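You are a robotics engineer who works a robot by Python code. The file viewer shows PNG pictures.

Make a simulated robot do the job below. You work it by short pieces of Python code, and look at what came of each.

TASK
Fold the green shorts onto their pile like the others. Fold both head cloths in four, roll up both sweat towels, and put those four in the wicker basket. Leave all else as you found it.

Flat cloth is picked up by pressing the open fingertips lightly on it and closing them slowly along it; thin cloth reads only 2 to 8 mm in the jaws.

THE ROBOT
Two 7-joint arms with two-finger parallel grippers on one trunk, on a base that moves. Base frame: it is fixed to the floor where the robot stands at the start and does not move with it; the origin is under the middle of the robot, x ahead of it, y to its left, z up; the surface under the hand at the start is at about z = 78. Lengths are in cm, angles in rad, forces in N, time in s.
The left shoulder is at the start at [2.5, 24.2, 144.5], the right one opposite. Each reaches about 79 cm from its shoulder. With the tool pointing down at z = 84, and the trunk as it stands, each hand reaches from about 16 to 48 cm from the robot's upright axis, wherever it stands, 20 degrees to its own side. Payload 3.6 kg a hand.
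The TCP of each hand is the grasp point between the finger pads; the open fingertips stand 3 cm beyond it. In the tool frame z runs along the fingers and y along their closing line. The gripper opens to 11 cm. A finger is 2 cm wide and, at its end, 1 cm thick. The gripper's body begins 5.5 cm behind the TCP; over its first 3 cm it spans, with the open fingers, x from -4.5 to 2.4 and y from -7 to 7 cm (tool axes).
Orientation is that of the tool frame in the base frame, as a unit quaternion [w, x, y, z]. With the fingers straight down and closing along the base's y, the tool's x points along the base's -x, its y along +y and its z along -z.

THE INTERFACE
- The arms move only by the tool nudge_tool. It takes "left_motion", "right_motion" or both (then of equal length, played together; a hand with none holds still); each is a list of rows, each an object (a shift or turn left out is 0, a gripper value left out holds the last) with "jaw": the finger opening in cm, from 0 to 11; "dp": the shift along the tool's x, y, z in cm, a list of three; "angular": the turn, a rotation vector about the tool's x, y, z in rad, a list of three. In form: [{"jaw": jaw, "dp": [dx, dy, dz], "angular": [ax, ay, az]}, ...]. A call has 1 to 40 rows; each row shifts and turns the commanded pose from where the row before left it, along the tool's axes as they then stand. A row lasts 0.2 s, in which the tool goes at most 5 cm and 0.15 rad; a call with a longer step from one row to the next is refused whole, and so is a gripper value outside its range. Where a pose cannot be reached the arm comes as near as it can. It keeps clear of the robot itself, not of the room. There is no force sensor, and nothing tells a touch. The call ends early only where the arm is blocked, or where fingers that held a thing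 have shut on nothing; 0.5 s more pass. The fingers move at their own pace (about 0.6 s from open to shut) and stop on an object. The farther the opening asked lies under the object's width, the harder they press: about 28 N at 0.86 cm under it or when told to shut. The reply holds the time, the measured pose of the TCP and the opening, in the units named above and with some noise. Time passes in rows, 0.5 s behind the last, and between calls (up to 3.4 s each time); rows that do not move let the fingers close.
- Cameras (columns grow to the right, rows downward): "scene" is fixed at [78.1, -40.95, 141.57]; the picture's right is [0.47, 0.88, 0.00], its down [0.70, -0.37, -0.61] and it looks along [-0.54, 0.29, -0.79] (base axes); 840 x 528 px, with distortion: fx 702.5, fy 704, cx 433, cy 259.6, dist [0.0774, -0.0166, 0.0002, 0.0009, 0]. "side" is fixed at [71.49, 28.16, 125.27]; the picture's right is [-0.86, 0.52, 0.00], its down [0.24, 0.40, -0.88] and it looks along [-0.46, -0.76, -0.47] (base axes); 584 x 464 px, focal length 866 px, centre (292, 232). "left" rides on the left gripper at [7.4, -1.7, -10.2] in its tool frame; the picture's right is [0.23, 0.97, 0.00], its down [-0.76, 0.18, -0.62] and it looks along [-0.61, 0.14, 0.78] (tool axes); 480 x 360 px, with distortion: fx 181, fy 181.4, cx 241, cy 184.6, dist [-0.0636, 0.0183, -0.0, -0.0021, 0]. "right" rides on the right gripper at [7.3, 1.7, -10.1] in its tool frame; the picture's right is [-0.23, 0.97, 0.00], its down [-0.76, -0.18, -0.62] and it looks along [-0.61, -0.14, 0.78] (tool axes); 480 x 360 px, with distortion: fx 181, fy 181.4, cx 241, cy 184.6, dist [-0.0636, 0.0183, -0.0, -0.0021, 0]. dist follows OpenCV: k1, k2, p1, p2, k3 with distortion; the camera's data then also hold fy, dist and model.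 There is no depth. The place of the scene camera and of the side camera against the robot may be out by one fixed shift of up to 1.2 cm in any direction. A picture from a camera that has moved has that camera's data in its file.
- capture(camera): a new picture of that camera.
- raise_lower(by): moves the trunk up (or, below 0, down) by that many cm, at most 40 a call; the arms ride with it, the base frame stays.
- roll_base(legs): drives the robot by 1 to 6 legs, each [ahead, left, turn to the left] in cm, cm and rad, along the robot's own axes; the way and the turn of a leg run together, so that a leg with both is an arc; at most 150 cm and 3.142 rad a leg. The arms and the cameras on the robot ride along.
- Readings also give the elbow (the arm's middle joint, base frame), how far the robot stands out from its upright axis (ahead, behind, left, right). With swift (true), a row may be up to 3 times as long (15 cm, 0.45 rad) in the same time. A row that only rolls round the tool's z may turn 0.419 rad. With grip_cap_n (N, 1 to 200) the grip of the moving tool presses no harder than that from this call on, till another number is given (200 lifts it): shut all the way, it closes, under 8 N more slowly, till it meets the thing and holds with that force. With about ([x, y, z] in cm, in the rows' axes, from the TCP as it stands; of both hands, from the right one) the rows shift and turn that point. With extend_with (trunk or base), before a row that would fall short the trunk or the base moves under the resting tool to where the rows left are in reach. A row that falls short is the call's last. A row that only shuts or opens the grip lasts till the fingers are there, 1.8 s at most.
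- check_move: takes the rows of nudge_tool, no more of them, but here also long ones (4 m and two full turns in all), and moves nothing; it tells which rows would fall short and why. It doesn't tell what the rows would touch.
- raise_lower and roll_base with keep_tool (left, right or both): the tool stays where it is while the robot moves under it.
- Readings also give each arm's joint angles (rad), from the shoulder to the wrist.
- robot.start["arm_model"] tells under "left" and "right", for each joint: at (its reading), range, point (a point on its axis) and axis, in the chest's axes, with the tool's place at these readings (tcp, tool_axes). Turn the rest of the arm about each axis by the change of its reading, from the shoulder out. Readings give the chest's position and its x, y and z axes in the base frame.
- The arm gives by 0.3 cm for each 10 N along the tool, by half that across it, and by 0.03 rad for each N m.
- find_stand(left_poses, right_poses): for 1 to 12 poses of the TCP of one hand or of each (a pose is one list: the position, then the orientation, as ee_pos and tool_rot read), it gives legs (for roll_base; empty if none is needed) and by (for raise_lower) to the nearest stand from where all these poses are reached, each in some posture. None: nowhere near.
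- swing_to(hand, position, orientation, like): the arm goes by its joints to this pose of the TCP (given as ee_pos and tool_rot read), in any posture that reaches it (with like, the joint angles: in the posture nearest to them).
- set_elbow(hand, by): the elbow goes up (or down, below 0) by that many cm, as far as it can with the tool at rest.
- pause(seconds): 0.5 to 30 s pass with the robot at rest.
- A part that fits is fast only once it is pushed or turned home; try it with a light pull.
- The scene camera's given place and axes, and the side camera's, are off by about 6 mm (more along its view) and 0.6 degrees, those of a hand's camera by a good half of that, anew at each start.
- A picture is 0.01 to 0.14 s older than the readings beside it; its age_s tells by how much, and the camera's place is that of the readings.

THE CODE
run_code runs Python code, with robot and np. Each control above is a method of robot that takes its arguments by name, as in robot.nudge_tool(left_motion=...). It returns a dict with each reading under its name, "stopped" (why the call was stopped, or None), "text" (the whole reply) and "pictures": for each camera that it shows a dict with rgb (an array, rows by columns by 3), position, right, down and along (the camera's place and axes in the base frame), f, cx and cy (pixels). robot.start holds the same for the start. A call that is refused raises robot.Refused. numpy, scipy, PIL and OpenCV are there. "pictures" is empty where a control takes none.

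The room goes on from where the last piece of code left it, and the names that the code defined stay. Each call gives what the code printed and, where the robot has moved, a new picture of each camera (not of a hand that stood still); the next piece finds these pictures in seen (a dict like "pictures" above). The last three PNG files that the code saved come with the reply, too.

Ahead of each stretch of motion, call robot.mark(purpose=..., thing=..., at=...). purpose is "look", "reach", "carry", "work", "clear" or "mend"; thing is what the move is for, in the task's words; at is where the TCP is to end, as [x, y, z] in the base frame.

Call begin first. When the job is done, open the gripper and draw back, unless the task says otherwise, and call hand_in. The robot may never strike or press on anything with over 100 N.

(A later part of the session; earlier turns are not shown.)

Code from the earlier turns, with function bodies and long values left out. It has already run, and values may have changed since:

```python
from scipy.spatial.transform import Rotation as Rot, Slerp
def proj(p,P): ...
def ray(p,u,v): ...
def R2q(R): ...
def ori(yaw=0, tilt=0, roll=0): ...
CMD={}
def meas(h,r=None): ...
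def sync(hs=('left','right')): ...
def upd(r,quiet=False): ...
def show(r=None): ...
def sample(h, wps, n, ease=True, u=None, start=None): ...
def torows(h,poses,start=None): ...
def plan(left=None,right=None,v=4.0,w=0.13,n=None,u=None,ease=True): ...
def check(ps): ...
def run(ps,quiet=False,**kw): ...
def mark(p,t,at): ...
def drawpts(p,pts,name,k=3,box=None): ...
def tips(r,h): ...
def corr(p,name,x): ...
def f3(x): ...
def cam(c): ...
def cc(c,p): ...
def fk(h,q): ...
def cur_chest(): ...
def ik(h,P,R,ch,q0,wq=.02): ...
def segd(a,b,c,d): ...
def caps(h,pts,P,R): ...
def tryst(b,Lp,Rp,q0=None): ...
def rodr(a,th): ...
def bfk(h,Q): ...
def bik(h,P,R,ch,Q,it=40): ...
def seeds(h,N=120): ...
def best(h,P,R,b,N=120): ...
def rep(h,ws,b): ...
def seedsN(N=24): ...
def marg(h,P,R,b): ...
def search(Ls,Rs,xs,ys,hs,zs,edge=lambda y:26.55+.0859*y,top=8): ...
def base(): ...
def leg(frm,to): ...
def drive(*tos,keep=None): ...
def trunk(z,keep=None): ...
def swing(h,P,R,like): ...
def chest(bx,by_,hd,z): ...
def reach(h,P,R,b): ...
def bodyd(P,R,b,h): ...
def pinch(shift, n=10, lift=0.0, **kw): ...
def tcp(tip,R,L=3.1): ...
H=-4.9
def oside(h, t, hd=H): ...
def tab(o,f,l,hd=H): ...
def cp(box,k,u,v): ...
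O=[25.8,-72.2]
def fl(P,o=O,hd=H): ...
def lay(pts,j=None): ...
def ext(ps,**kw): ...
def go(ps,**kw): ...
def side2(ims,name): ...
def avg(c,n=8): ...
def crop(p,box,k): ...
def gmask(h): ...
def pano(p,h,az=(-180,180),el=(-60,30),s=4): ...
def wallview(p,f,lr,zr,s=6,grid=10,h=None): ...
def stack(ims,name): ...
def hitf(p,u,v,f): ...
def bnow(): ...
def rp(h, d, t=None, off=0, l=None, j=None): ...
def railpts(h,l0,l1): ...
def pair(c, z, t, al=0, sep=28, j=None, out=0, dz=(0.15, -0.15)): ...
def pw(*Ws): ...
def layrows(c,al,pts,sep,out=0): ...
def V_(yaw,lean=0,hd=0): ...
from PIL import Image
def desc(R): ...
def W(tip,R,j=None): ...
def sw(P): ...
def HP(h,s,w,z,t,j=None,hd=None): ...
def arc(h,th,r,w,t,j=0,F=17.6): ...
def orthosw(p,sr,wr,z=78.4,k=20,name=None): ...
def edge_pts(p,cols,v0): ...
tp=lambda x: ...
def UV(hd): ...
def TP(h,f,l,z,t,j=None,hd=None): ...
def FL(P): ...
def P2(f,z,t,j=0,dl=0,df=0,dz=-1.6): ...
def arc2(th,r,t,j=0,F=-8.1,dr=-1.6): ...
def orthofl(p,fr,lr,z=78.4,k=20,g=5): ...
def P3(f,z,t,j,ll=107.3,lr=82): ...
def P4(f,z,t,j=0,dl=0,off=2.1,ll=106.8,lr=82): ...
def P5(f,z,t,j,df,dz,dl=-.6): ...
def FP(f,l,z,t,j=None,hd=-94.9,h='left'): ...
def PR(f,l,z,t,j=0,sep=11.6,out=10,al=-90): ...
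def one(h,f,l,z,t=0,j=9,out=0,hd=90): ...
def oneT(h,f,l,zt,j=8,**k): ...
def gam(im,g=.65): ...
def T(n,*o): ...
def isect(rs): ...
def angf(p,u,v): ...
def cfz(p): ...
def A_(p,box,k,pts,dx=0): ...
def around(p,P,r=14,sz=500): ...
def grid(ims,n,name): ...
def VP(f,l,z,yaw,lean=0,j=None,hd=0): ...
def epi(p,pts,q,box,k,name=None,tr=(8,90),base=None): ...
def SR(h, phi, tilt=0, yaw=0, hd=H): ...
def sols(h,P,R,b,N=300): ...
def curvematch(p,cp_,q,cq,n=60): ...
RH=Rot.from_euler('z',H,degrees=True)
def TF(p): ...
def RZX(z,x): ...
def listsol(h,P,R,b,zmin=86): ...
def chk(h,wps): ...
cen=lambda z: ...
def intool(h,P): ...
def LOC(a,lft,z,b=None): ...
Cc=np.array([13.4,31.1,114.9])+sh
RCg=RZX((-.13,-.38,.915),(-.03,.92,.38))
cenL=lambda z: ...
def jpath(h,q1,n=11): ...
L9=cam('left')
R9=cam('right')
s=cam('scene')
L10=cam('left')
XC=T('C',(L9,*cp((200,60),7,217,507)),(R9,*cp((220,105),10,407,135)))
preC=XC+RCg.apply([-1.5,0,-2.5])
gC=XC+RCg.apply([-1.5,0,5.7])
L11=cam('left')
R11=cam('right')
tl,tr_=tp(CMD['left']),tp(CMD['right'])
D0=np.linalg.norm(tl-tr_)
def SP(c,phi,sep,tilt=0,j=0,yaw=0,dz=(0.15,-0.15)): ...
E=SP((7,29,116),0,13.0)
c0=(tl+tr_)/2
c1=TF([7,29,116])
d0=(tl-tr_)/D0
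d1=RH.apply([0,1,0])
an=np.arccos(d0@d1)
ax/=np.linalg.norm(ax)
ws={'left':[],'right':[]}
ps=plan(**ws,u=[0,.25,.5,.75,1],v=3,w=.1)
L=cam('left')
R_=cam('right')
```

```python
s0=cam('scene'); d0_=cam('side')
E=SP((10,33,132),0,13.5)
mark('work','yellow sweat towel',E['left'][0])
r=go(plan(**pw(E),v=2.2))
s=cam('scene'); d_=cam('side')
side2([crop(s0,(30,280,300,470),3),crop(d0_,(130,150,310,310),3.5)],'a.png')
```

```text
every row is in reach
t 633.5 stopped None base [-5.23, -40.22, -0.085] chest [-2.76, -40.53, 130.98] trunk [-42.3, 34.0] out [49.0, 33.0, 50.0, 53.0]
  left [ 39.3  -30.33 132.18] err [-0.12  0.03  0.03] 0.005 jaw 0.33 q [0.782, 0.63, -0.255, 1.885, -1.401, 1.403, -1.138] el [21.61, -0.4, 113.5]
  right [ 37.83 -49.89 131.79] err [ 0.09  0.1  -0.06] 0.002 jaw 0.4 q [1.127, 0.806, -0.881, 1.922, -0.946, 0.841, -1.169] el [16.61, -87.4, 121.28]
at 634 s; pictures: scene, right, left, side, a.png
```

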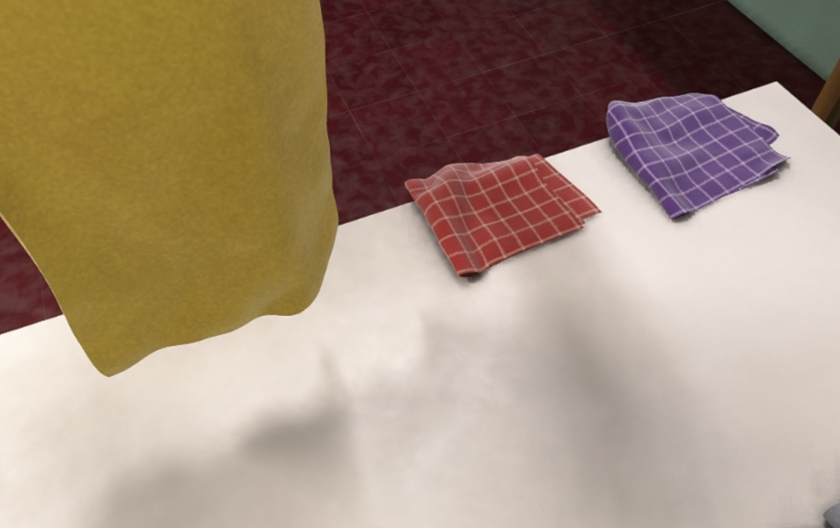

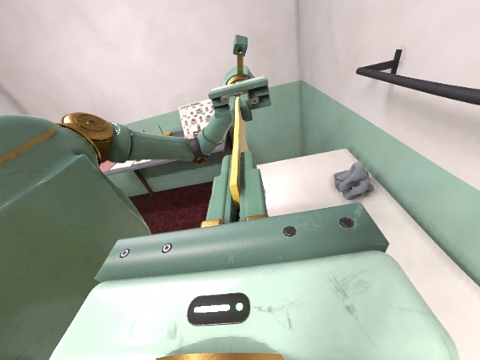

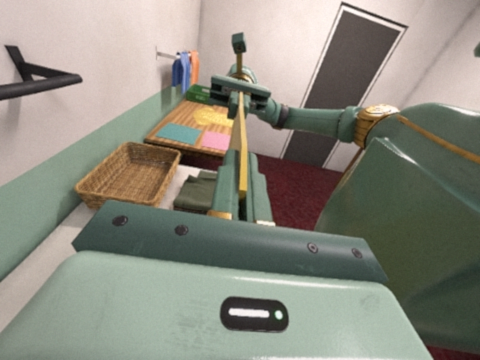

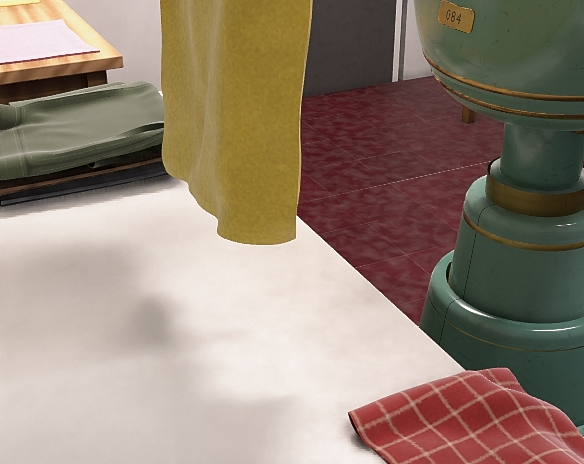

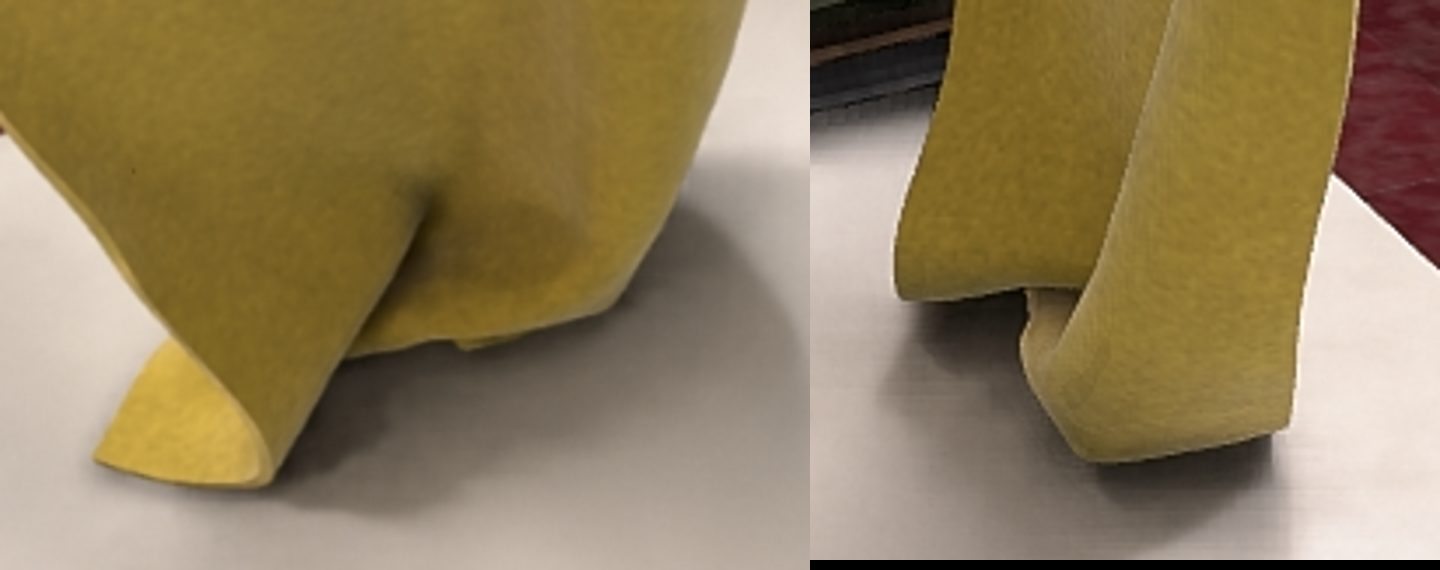

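```python
T('bottom left',(s,300,314),(d_,250,244)); T('bottom right',(s,108,376),(d_,165,170))
def ease(n,a=.2):
    t=np.arange(1,n+1)/n; vm=1/(1-a); return np.where(t<a,vm*t*t/(2*a),np.where(t>1-a,1-vm*(1-t)**2/(2*a),vm*(t-a/2)))
def rows(Ws): return {h:[w[h] for w in Ws] for h in('left','right')}
ph=np.cumsum([5,10,14,16,16,16,16,16,16,16,16,16,14,11])
Ws=[SP((10,33,132),p,13.5) for p in ph]
n=17
for t in np.arange(1,n+1)/n:
    e=t*t*(3-2*t); Ws.append(SP((10+3*e,33+1*e,132-13*e),ph[-1]+(325-ph[-1])*min(1,t*1.03 if t<.9 else .927+.073*np.sin((t-.9)/.1*np.pi/2)),13.5-.3*min(1,3*t)))
ps=rows(Ws); print(max(np.linalg.norm(r['angular']) for r in torows('left',ps['left'])[14:]))
mark('work','yellow sweat towel',ps['left'][-1][0])
r=go(ps)
L=cam('left');R_=cam('right'); side2([crop(L,(140,40,340,240),4),crop(R_,(140,40,340,240),4)],'a.png')
```

```text
bottom left [ 9.7 37.2 86.2] [0.84 0.84]
bottom right [11.6 20.5 88.2] [0.04 0.04]
0.13780137988654406
every row is in reach
t 640.8 stopped None base [-5.23, -40.22, -0.085] chest [-2.74, -40.49, 130.93] trunk [-42.3, 34.0] out [52.0, 33.0, 54.0, 50.0]
  left [ 42.48 -29.67 119.25] err [-0.01  0.1   0.1 ] 0.006 jaw 0.33 q [1.937, 0.845, -2.412, 1.667, 0.284, 1.213, 3.025] el [24.69, 3.61, 135.5]
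  right [ 40.91 -49.   118.81] err [ 0.08  0.1  -0.04] 0.005 jaw 0.42 q [1.829, 0.679, -2.251, 1.707, 0.483, 0.955, 3.016] el [21.22, -84.6, 134.1]
at 641 s; pictures: scene, right, left, side, a.png
```

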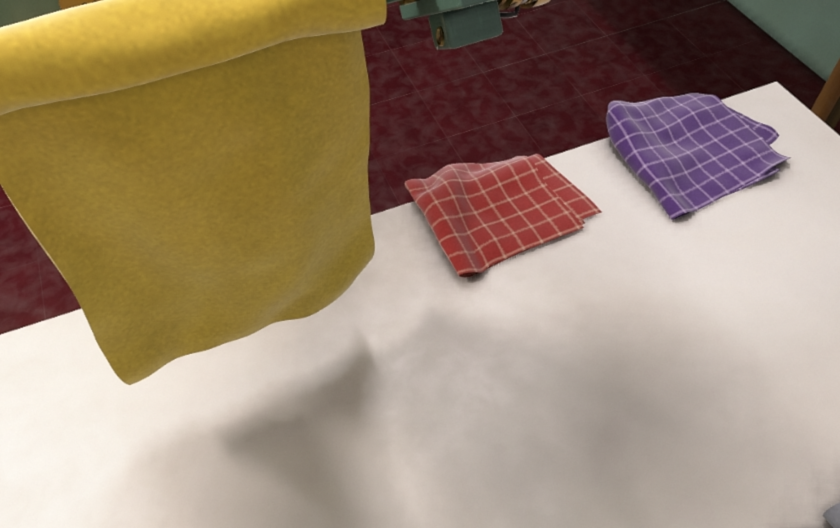

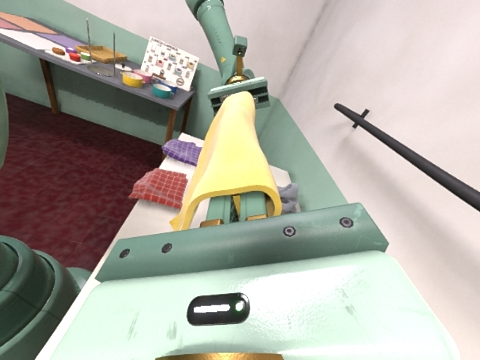

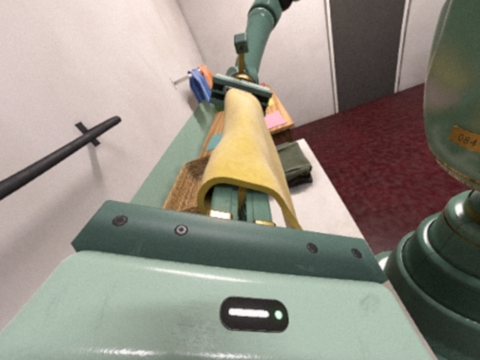

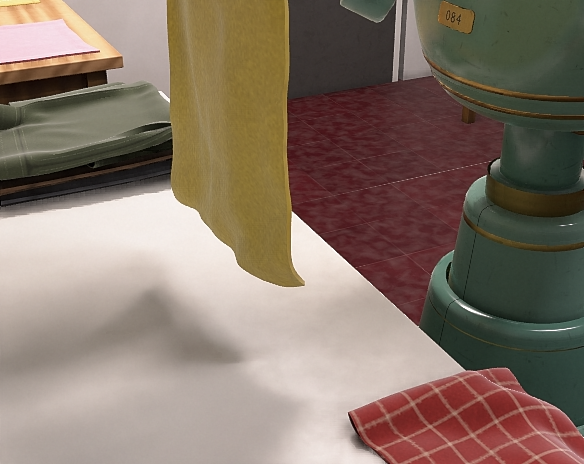

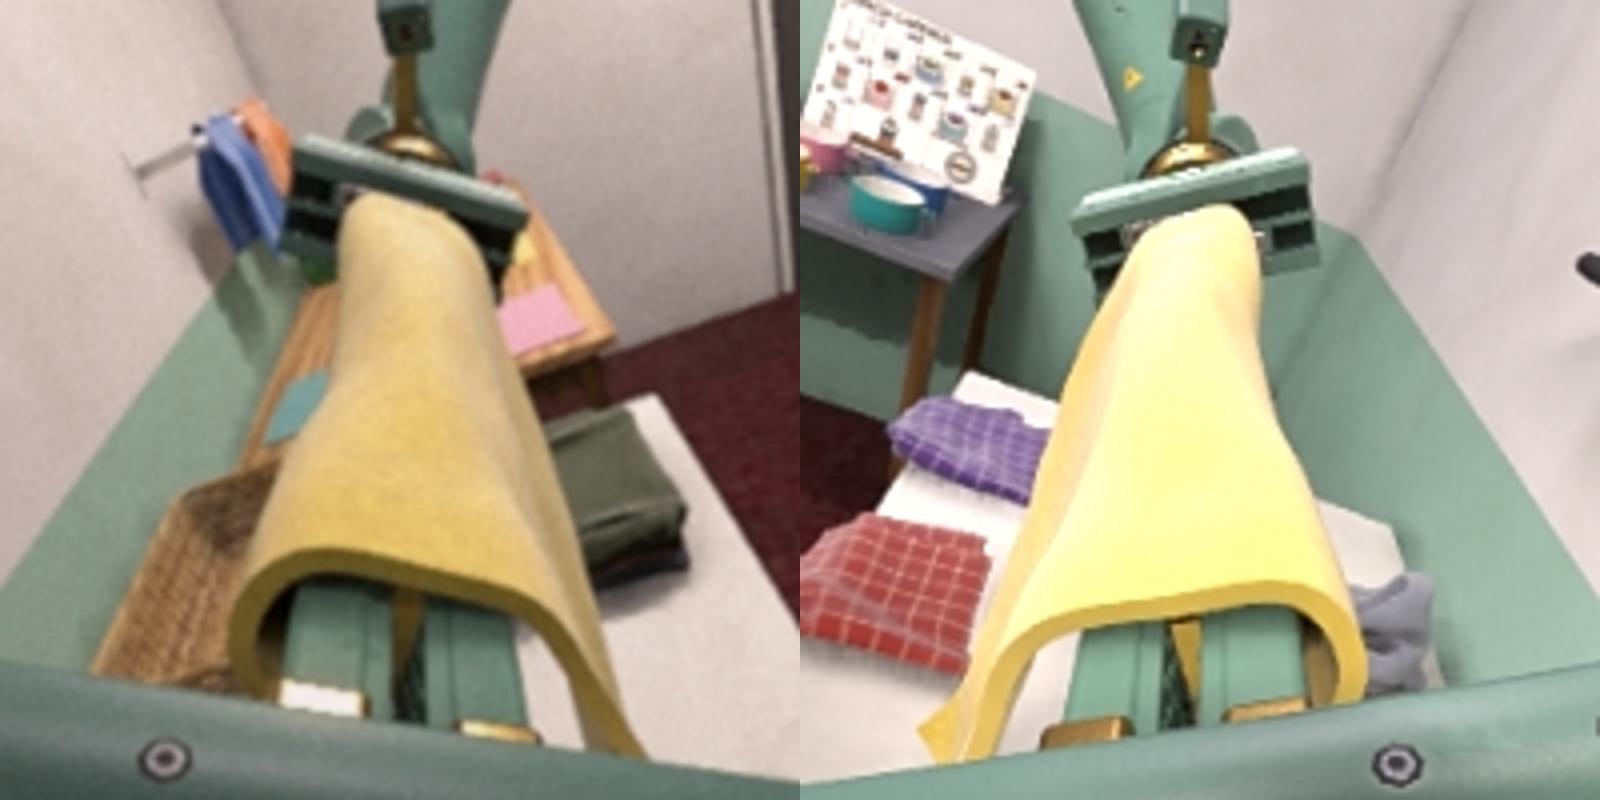

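```python
mark('work','yellow sweat towel',TF([17,45,84]))
drive((*tab(O,-21,36.5),H)); print(FL(tp(meas('left'))),FL(tp(meas('right'))))
LC_=38.0
pts=[(33,115,325,0),(35,112.0,325,0),(32,109.5,326,1),(28,104.5,328,3),(23.5,96,332,7),(20,88,338,12),(18,83.5,342,16)]
Wp=pw(*[SP((f,LC_,z),p,13.2,t) for f,z,p,t in pts])
ps=plan(**Wp,v=2.4,w=.1); print(len(ps['left'])); c=check(ps)
```

```text
t 643.5 stopped None base [8.38, -33.76, -0.086] chest [10.37, -34.35, 130.95] trunk [-42.3, 34.0] out [52.0, 32.0, 54.0, 50.0]
  left [ 55.58 -23.62 119.21] err [0. 0. 0.] 0.0 jaw 0.33 q [1.936, 0.845, -2.41, 1.669, 0.283, 1.211, 3.023] el [37.9, 9.78, 135.41]
  right [ 53.99 -42.91 118.8 ] err [0. 0. 0.] 0.0 jaw 0.42 q [1.829, 0.681, -2.251, 1.707, 0.482, 0.955, 3.016] el [34.3, -78.51, 134.1]
[ 25.5  47.8 119.2] [ 25.6  34.7 118.8]
25
every row is in reach
at 644 s; pictures: scene, right, left, side
```

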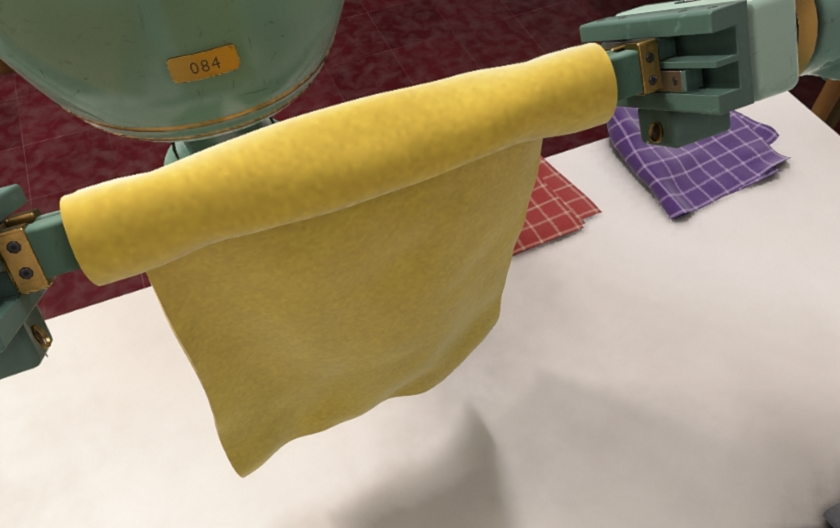

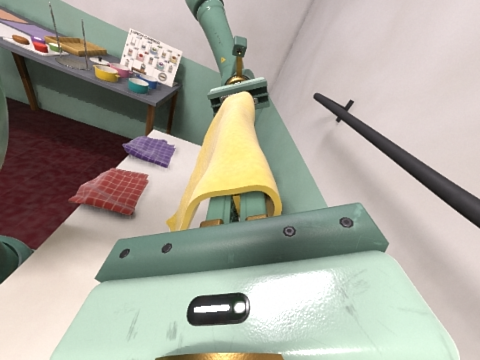

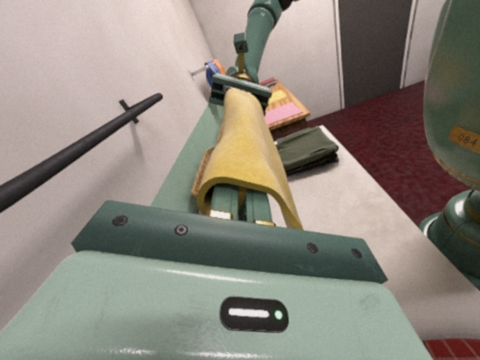

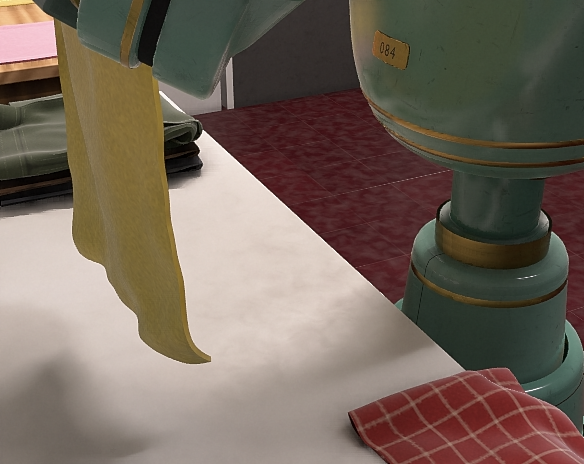

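```python
s=cam('scene'); d_=cam('side')
T('br',(s,244,476),(d_,78,250)); T('bl',(s,497,320),(d_,211,360))
pts1=[(31,115.5,325,0),(35,112.3,325,0),(33,110.2,326,1),(28.5,107.8,327,2),(25,103.5,329,4)]
ps=plan(**pw(*[SP((f,LC_,z),p,13.2,t) for f,z,p,t in pts1]),v=2.0,w=.1); r=go(ps)
```

```text
br [23.4 28.6 85.3] [0. 0.]
bl [19.3 53.5 87.3] [0.07 0.07]
every row is in reach
t 649.6 stopped None base [8.36, -33.77, -0.086] chest [10.39, -34.31, 130.98] trunk [-42.3, 34.0] out [52.0, 32.0, 49.0, 48.0]
  left [ 54.81 -26.81 103.82] err [ 0.03  0.01 -0.05] 0.006 jaw 0.33 q [1.552, 0.644, -2.379, 1.421, 0.328, 1.223, 2.838] el [41.59, 4.5, 126.7]
  right [ 53.18 -46.09 103.55] err [ 0.05  0.04 -0.02] 0.009 jaw 0.42 q [1.527, 0.597, -2.339, 1.429, 0.382, 1.147, 2.841] el [35.5, -76.5, 126.1]
at 650 s; pictures: scene, right, left, side
```

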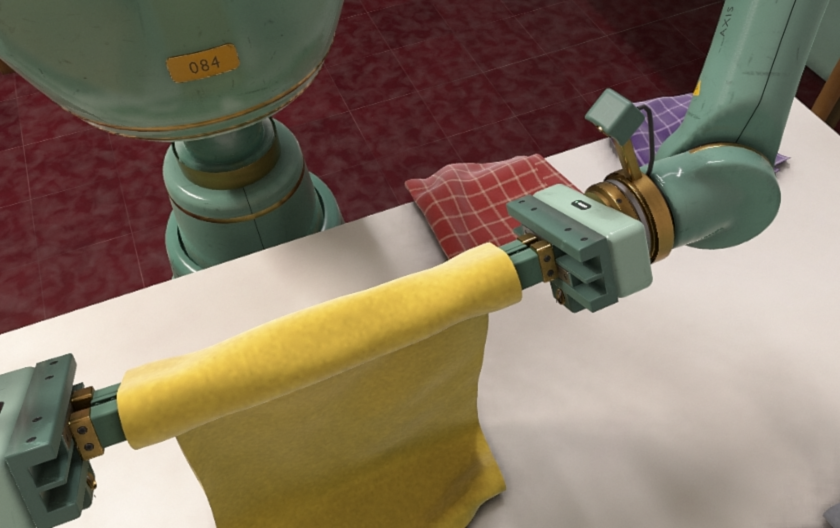

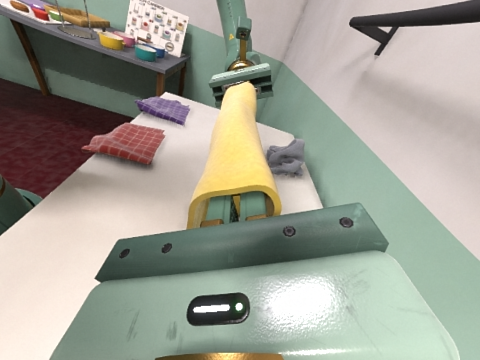

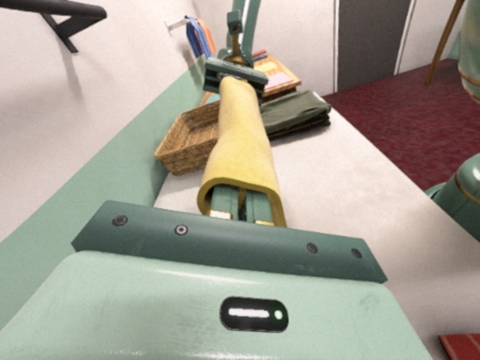

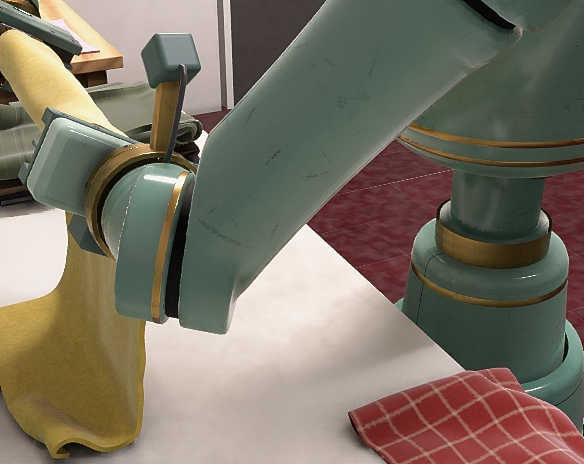

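```python
mark('work','yellow sweat towel',TF([4,43,83]))
drive((*tab(O,-34,33.5),H)); print(FL(tp(meas('left'))),FL(tp(meas('right'))))
s=cam('scene'); d_=cam('side')
LC_=33.5
pts2=[(8.5,97,333,8),(6,90,339,14),(4.2,84.5,344,19)]
ps=plan(**pw(*[SP((f,LC_,z),p,13.1,t) for f,z,p,t in pts2]),v=2.0,w=.1); c=check(ps)
```

```text
t 651.7 stopped None base [-5.69, -36.32, -0.087] chest [-3.15, -36.46, 130.95] trunk [-42.3, 34.0] out [52.0, 32.0, 49.0, 48.0]
  left [ 41.27 -28.98 103.83] err [0. 0. 0.] 0.0 jaw 0.33 q [1.552, 0.644, -2.379, 1.421, 0.328, 1.225, 2.838] el [28.01, 2.3, 126.7]
  right [ 39.64 -48.25 103.5 ] err [0. 0. 0.] 0.0 jaw 0.42 q [1.527, 0.595, -2.34, 1.428, 0.38, 1.147, 2.845] el [21.9, -78.7, 126.11]
[ 11.7  41.3 103.6] [ 11.7  28.1 103.3]
every row is in reach
at 652 s; pictures: scene, right, left, side
```

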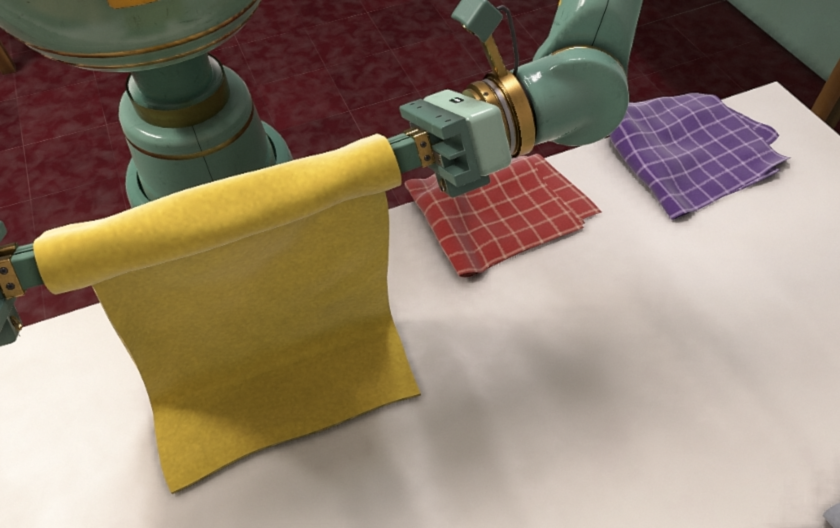

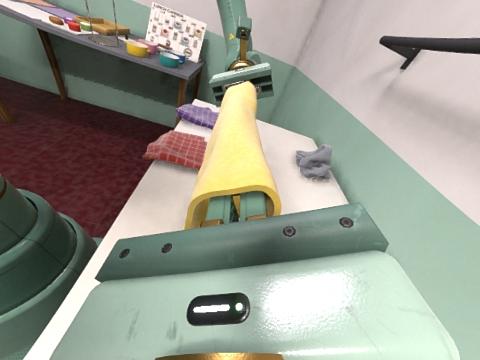

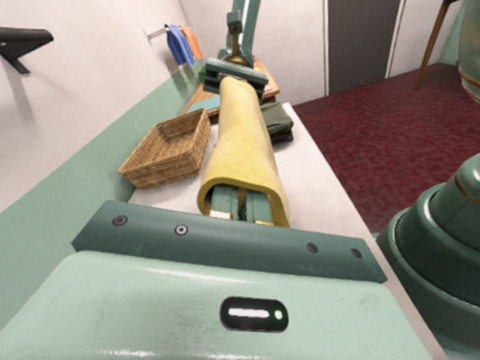

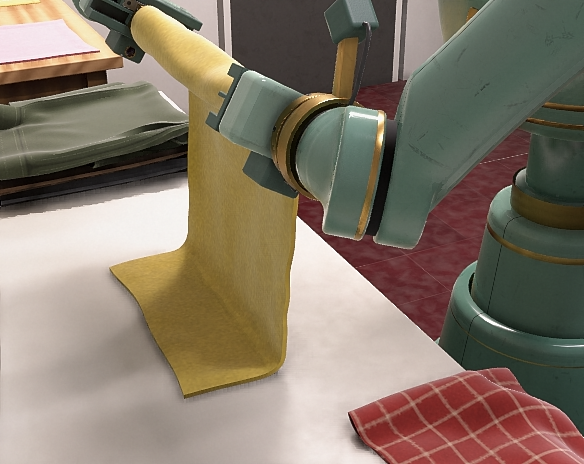

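```python
r=run(ps)
```

```text
t 656.0 stopped None base [-5.68, -36.32, -0.087] chest [-3.22, -36.51, 130.98] trunk [-42.3, 34.0] out [45.0, 32.0, 45.0, 44.0]
  left [ 33.63 -29.88  85.67] err [-0.03 -0.15  0.01] 0.002 jaw 0.33 q [1.23, 0.487, -2.449, 1.257, 0.459, 0.993, 2.906] el [27.1, -1.79, 117.69]
  right [ 32.   -48.64  85.35] err [-0.04 -0.01 -0.01] 0.002 jaw 0.4 q [1.218, 0.478, -2.436, 1.248, 0.463, 0.981, 2.913] el [20.8, -75.48, 117.41]
at 656 s; pictures: scene, right, left, side
```

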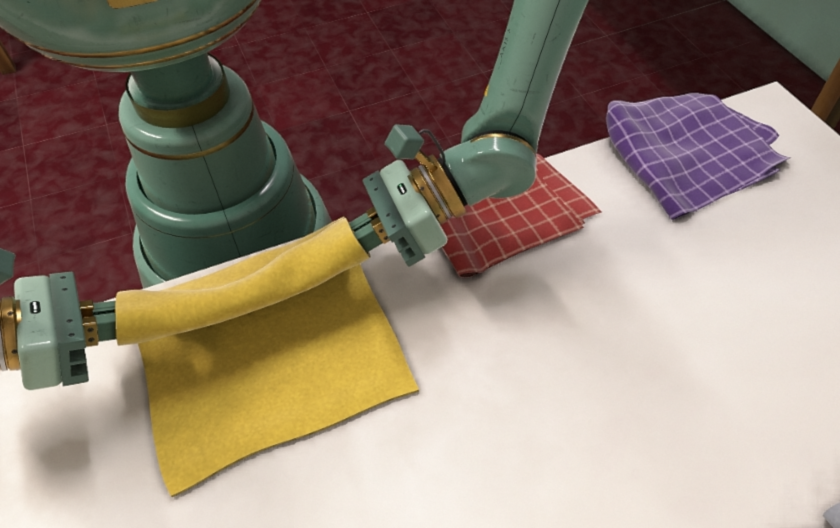

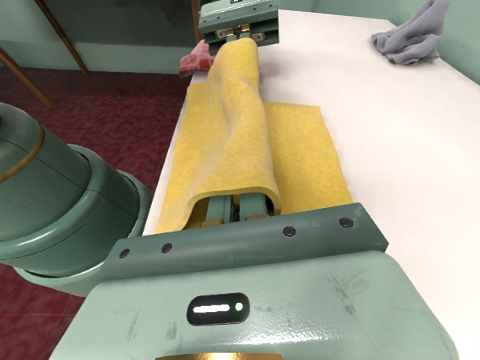

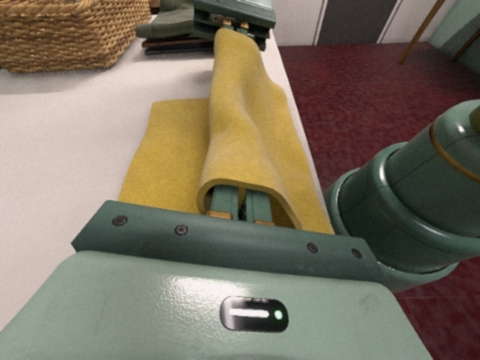

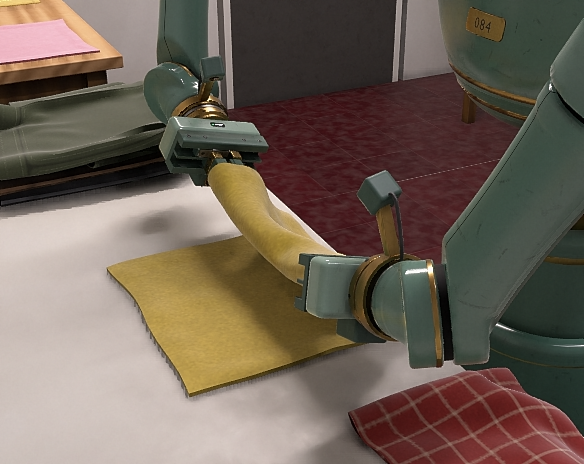

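```python
mark('work','yellow sweat towel',TF([4.5,43,82.5]))
ps=plan(**pw(SP((4.5,LC_,81.5),349,13.0,22)),n=5); r=go(ps)
L=cam('left');R_=cam('right'); side2([crop(L,(120,20,360,240),3.3),crop(R_,(120,20,360,240),3.3)],'a.png')
```

```text
every row is in reach
t 657.5 stopped None base [-5.68, -36.32, -0.087] chest [-3.23, -36.5, 130.98] trunk [-42.3, 34.0] out [45.0, 32.0, 43.0, 43.0]
  left [ 33.93 -29.95  82.78] err [-0.02 -0.08 -0.03] 0.004 jaw 0.33 q [1.182, 0.421, -2.477, 1.138, 0.473, 1.005, 3.002] el [26.91, -3.61, 116.11]
  right [ 32.24 -48.51  82.53] err [-0.1   0.04  0.02] 0.003 jaw 0.4 q [1.171, 0.415, -2.463, 1.143, 0.487, 0.976, 3.005] el [20.89, -73.71, 115.9]
at 657 s; pictures: scene, right, left, side, a.png
```

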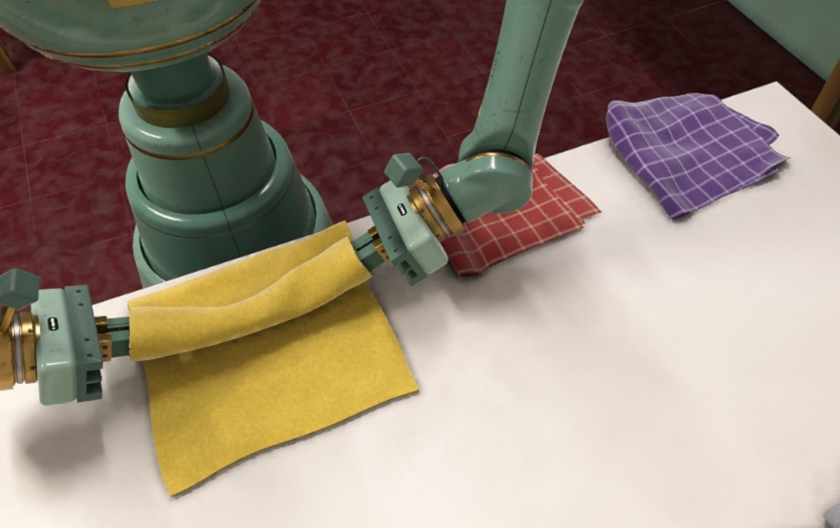

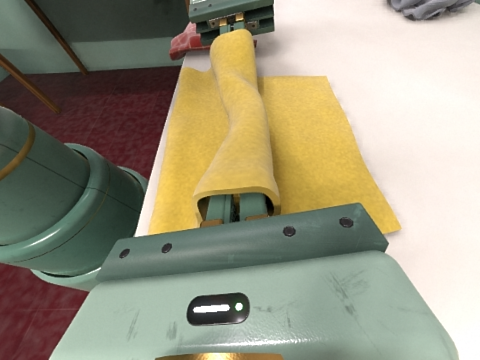

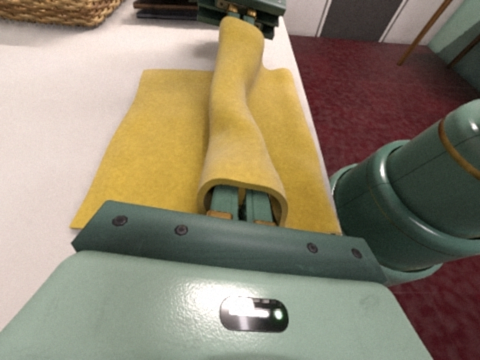

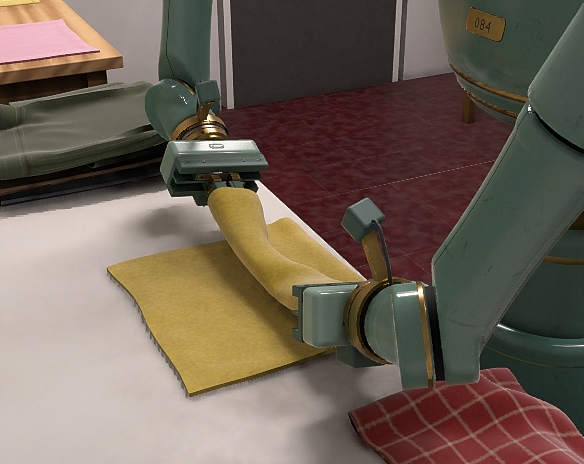

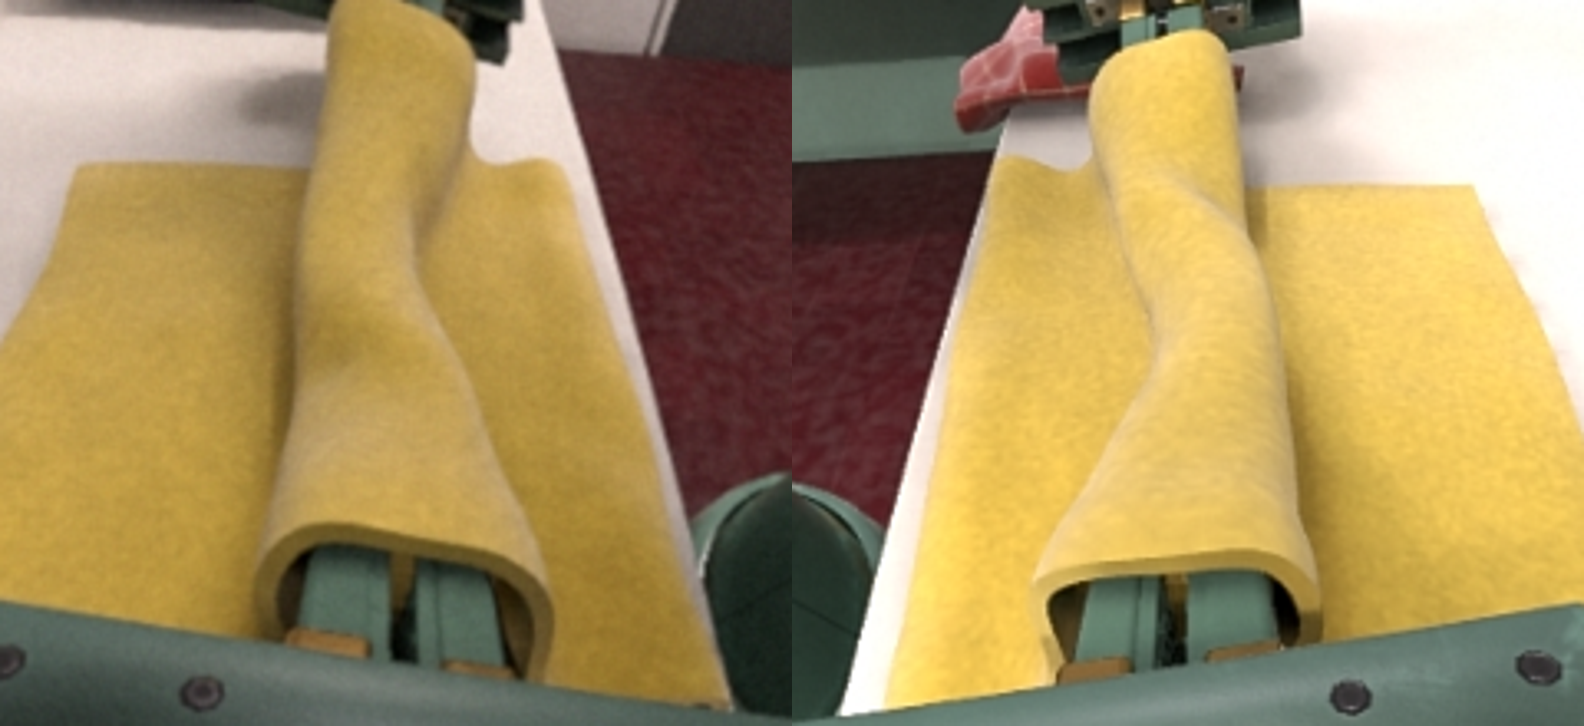

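```python
mark('clear','yellow sweat towel',TF([4.5,52,85]))
Ws=[SP((4.5,LC_,z),349,sep,22,j) for sep,z,j in [(13.0,81.5,1.2),(13.6,81.55,1.2),(15.4,81.7,1.2),(18,82.0,1.2),(21,82.3,1.2),(24,82.65,1.2),(26.5,83,1.2),(28.5,83.5,1.2),(29.5,84,1.2)]]
r=go(rows(Ws))
L=avg('left',3);R_=avg('right',3); side2([crop(L,(120,20,360,240),3.3),crop(R_,(120,20,360,240),3.3)],'a.png')
```

```text
every row is in reach
t 660.3 stopped None base [-5.68, -36.32, -0.087] chest [-3.21, -36.5, 130.98] trunk [-42.3, 34.0] out [45.0, 32.0, 48.0, 48.0]
  left [ 34.67 -21.61  85.38] err [0.02 0.04 0.07] 0.004 jaw 1.23 q [1.271, 0.59, -2.55, 1.194, 0.339, 1.15, 2.985] el [26.31, 1.29, 119.1]
  right [ 31.59 -56.81  85.06] err [-0.05 -0.04  0.05] 0.005 jaw 1.2 q [1.26, 0.585, -2.534, 1.203, 0.354, 1.119, 2.988] el [19.49, -78.59, 118.9]
at 660 s; pictures: scene, right, left, side, a.png
```

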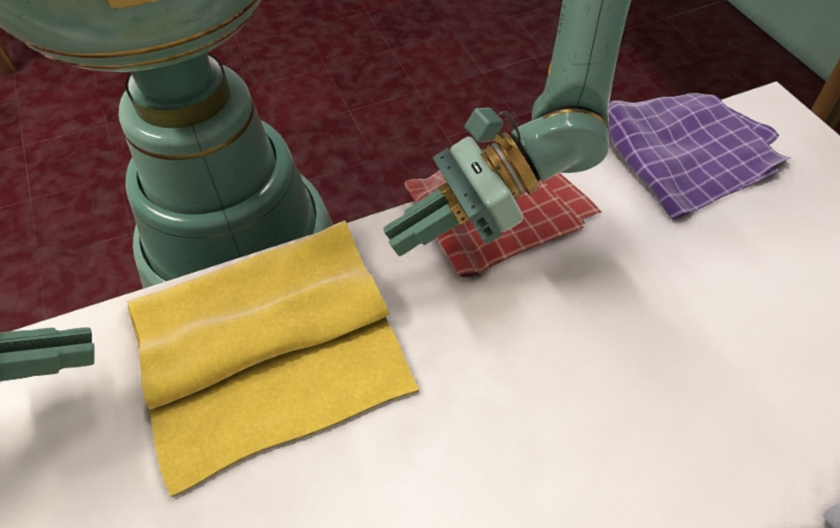

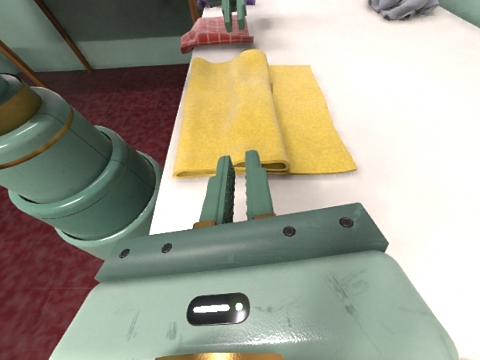

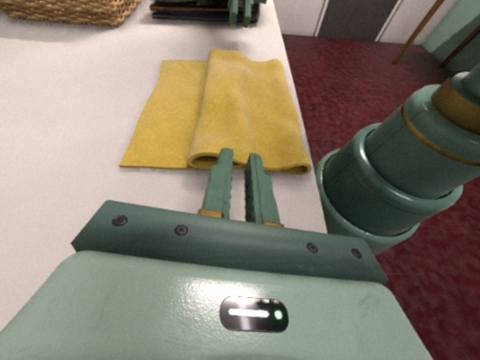

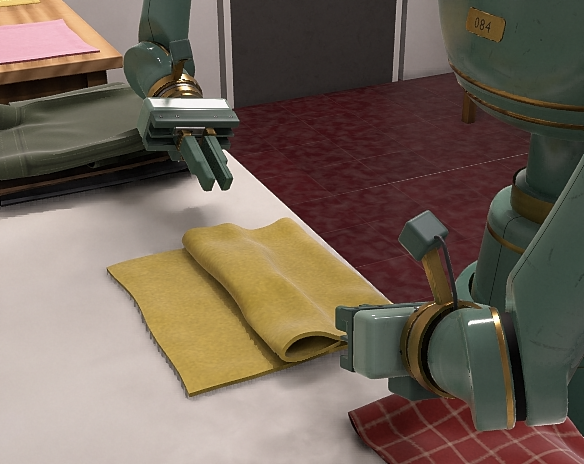

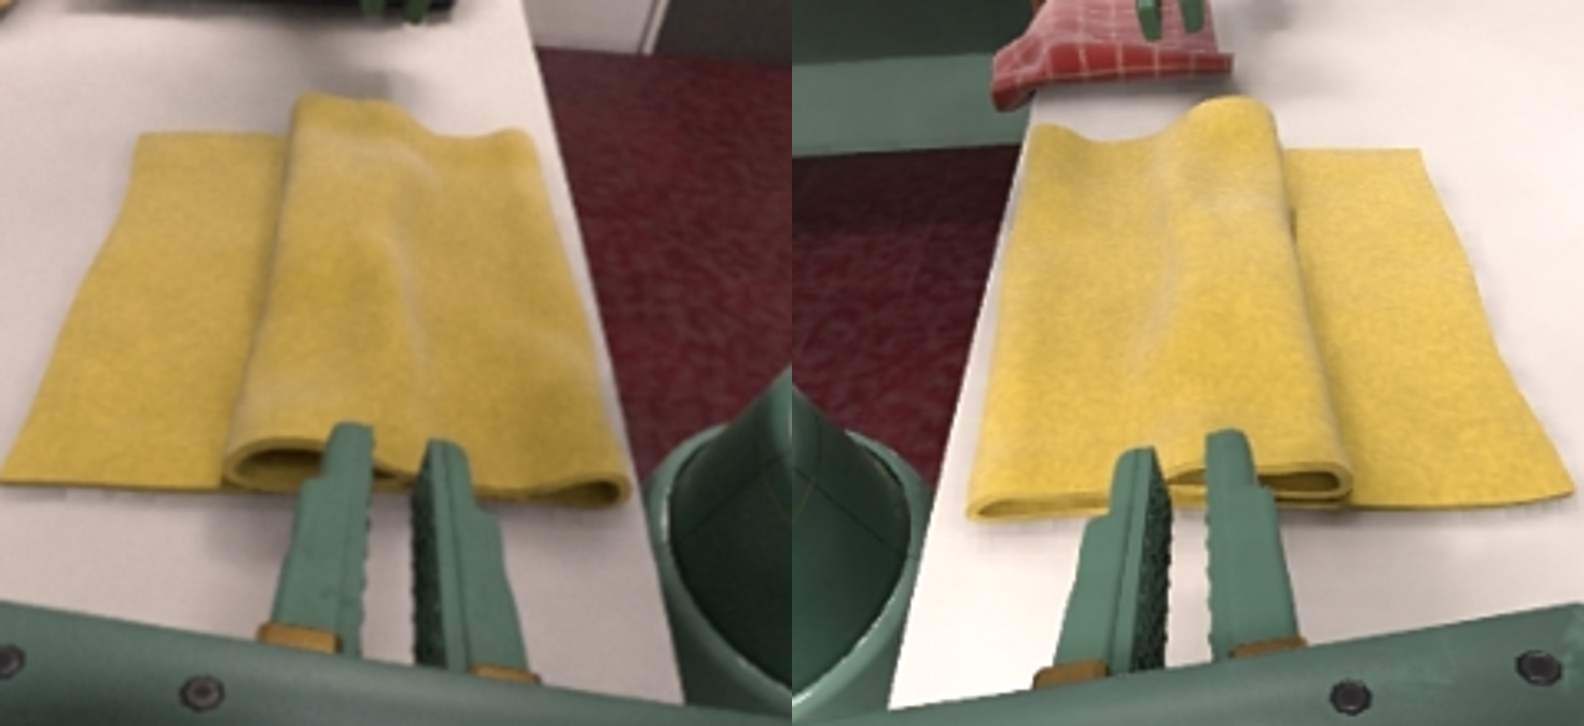

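```python
s=avg('scene',3); d_=avg('side',3)
side2([Image.fromarray(orthofl(s,(-8,24),(16,50),79.2,22)),Image.fromarray(orthofl(L,(-8,24),(16,50),79.2,22))],'a.png')
def hitl(p,u,v,l):
    d=ray(p,u,v); n=np.r_[tab([0,0],0,1),0]; t=(l-(p['position']-np.r_[O,0])@n)/(d@n); return FL(p['position']+t*d)
crop(d_,(255,310,355,390),10).save('b.png')
T('tail left corner',(s,419,391),(d_,188,394)); T('tail right corner',(s,172,495),(d_,107,268))
T('left far tip',(s,397,252),(L,*cp((120,20),3.3,352,424)));print(FL(tp(meas('left'))))
for uv in [(279,354),(290,338),(315,331),(290,361),(340,347)]: print(uv,hitl(d_,*uv,45.8))
```

```text
tail left corner [18.8 45.7 78.4] [0.03 0.03]
tail right corner [19.3 21.5 78.5] [0.02 0.02]
left far tip [ 6.  48.3 85. ] [0.59 0.59]
[ 4.5 48.3 84.2]
(279, 354) [10.1 45.8 79.9]
(290, 338) [ 9.  45.8 81.3]
(315, 331) [ 6.5 45.8 81.3]
(290, 361) [ 9.  45.8 78.8]
(340, 347) [ 3.8 45.8 78.7]
at 660 s; pictures: a.png, b.png
```

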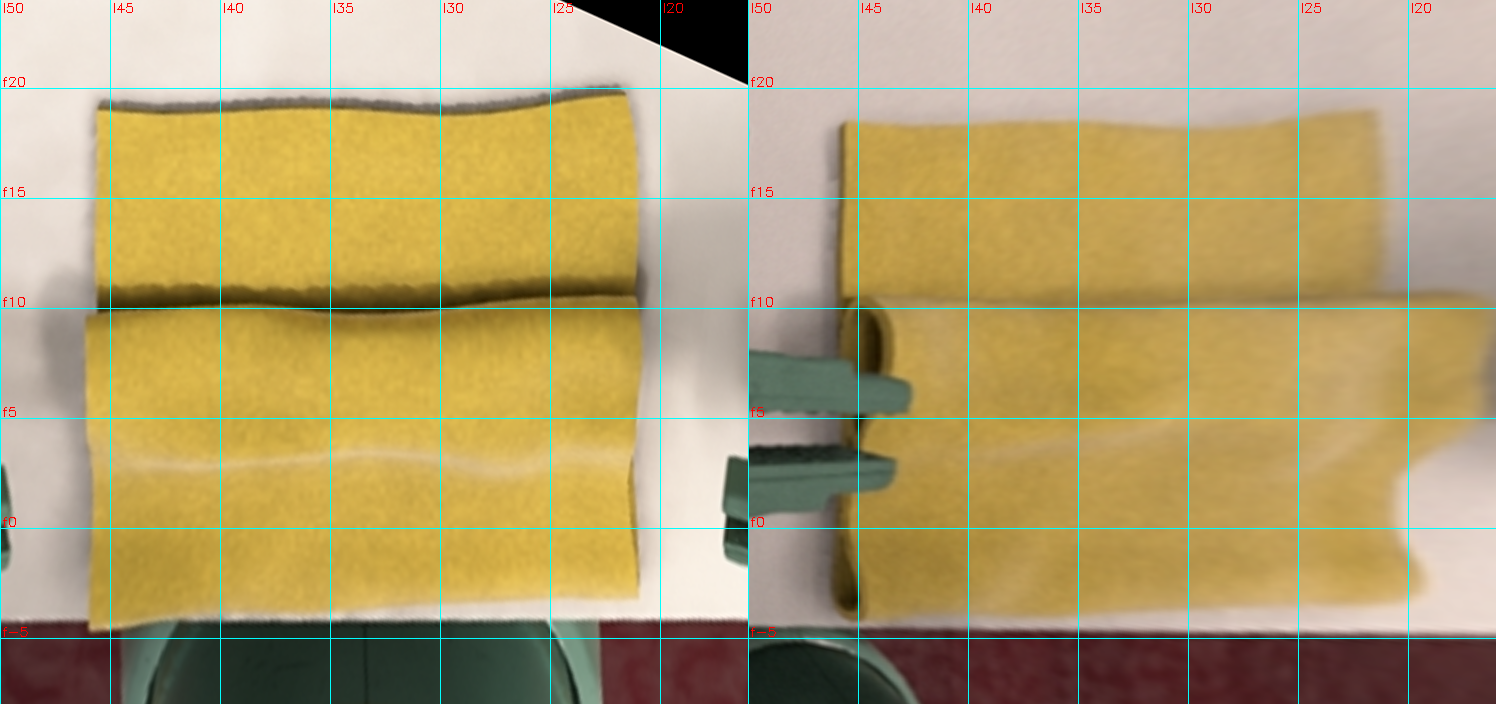

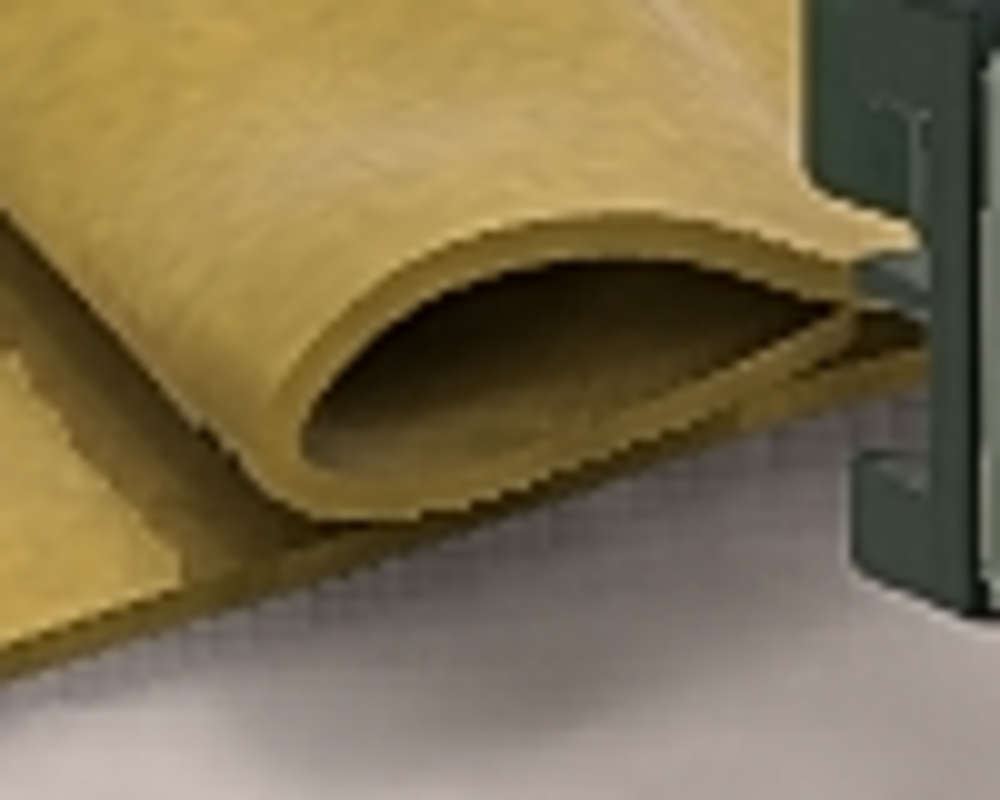

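```python
for tz in (131,120):
  for ah in (34,40,46,52):
    row=[]
    for t in (45,30,0,-20,-35,-50):
        R=oside('left',t,0)*Rot.from_euler('y',-6,degrees=True); P=tcp([ah,6.3,80],R); o=best('left',P,R,(0,0,0,tz),80)
        row.append(f"{t}:({o[-1][0]:.2f},{o[1][0]:.2f})")
    print(tz,ah,' '.join(row))
```

```text
131 34 45:(0.22,0.22) 30:(0.50,0.36) 0:(0.72,0.26) -20:(0.74,0.53) -35:(0.58,0.59) -50:(-9.00,-9.00)
131 40 45:(0.60,0.49) 30:(0.77,0.31) 0:(0.78,0.30) -20:(0.62,0.60) -35:(0.26,0.26) -50:(-9.00,-9.00)
131 46 45:(0.81,0.36) 30:(0.81,0.27) 0:(0.68,0.33) -20:(0.38,0.37) -35:(-9.00,-9.00) -50:(-9.00,-9.00)
131 52 45:(0.74,0.26) 30:(0.73,0.15) 0:(0.51,0.51) -20:(-9.00,-9.00) -35:(-9.00,-9.00) -50:(-9.00,-9.00)
120 34 45:(0.22,0.22) 30:(0.24,0.19) 0:(0.46,0.19) -20:(0.75,0.45) -35:(0.61,0.78) -50:(0.30,0.66)
120 40 45:(0.37,0.37) 30:(0.38,0.21) 0:(0.66,0.37) -20:(0.79,0.79) -35:(0.50,0.67) -50:(0.25,0.46)
120 46 45:(0.51,0.34) 30:(0.55,0.09) 0:(0.82,0.57) -20:(0.67,0.67) -35:(0.46,0.47) -50:(-9.00,-9.00)
120 52 45:(0.69,0.24) 30:(0.76,0.16) 0:(0.71,0.45) -20:(0.47,0.47) -35:(-9.00,-9.00) -50:(-9.00,-9.00)
at 660 s; pictures: none, as the robot has not moved
```

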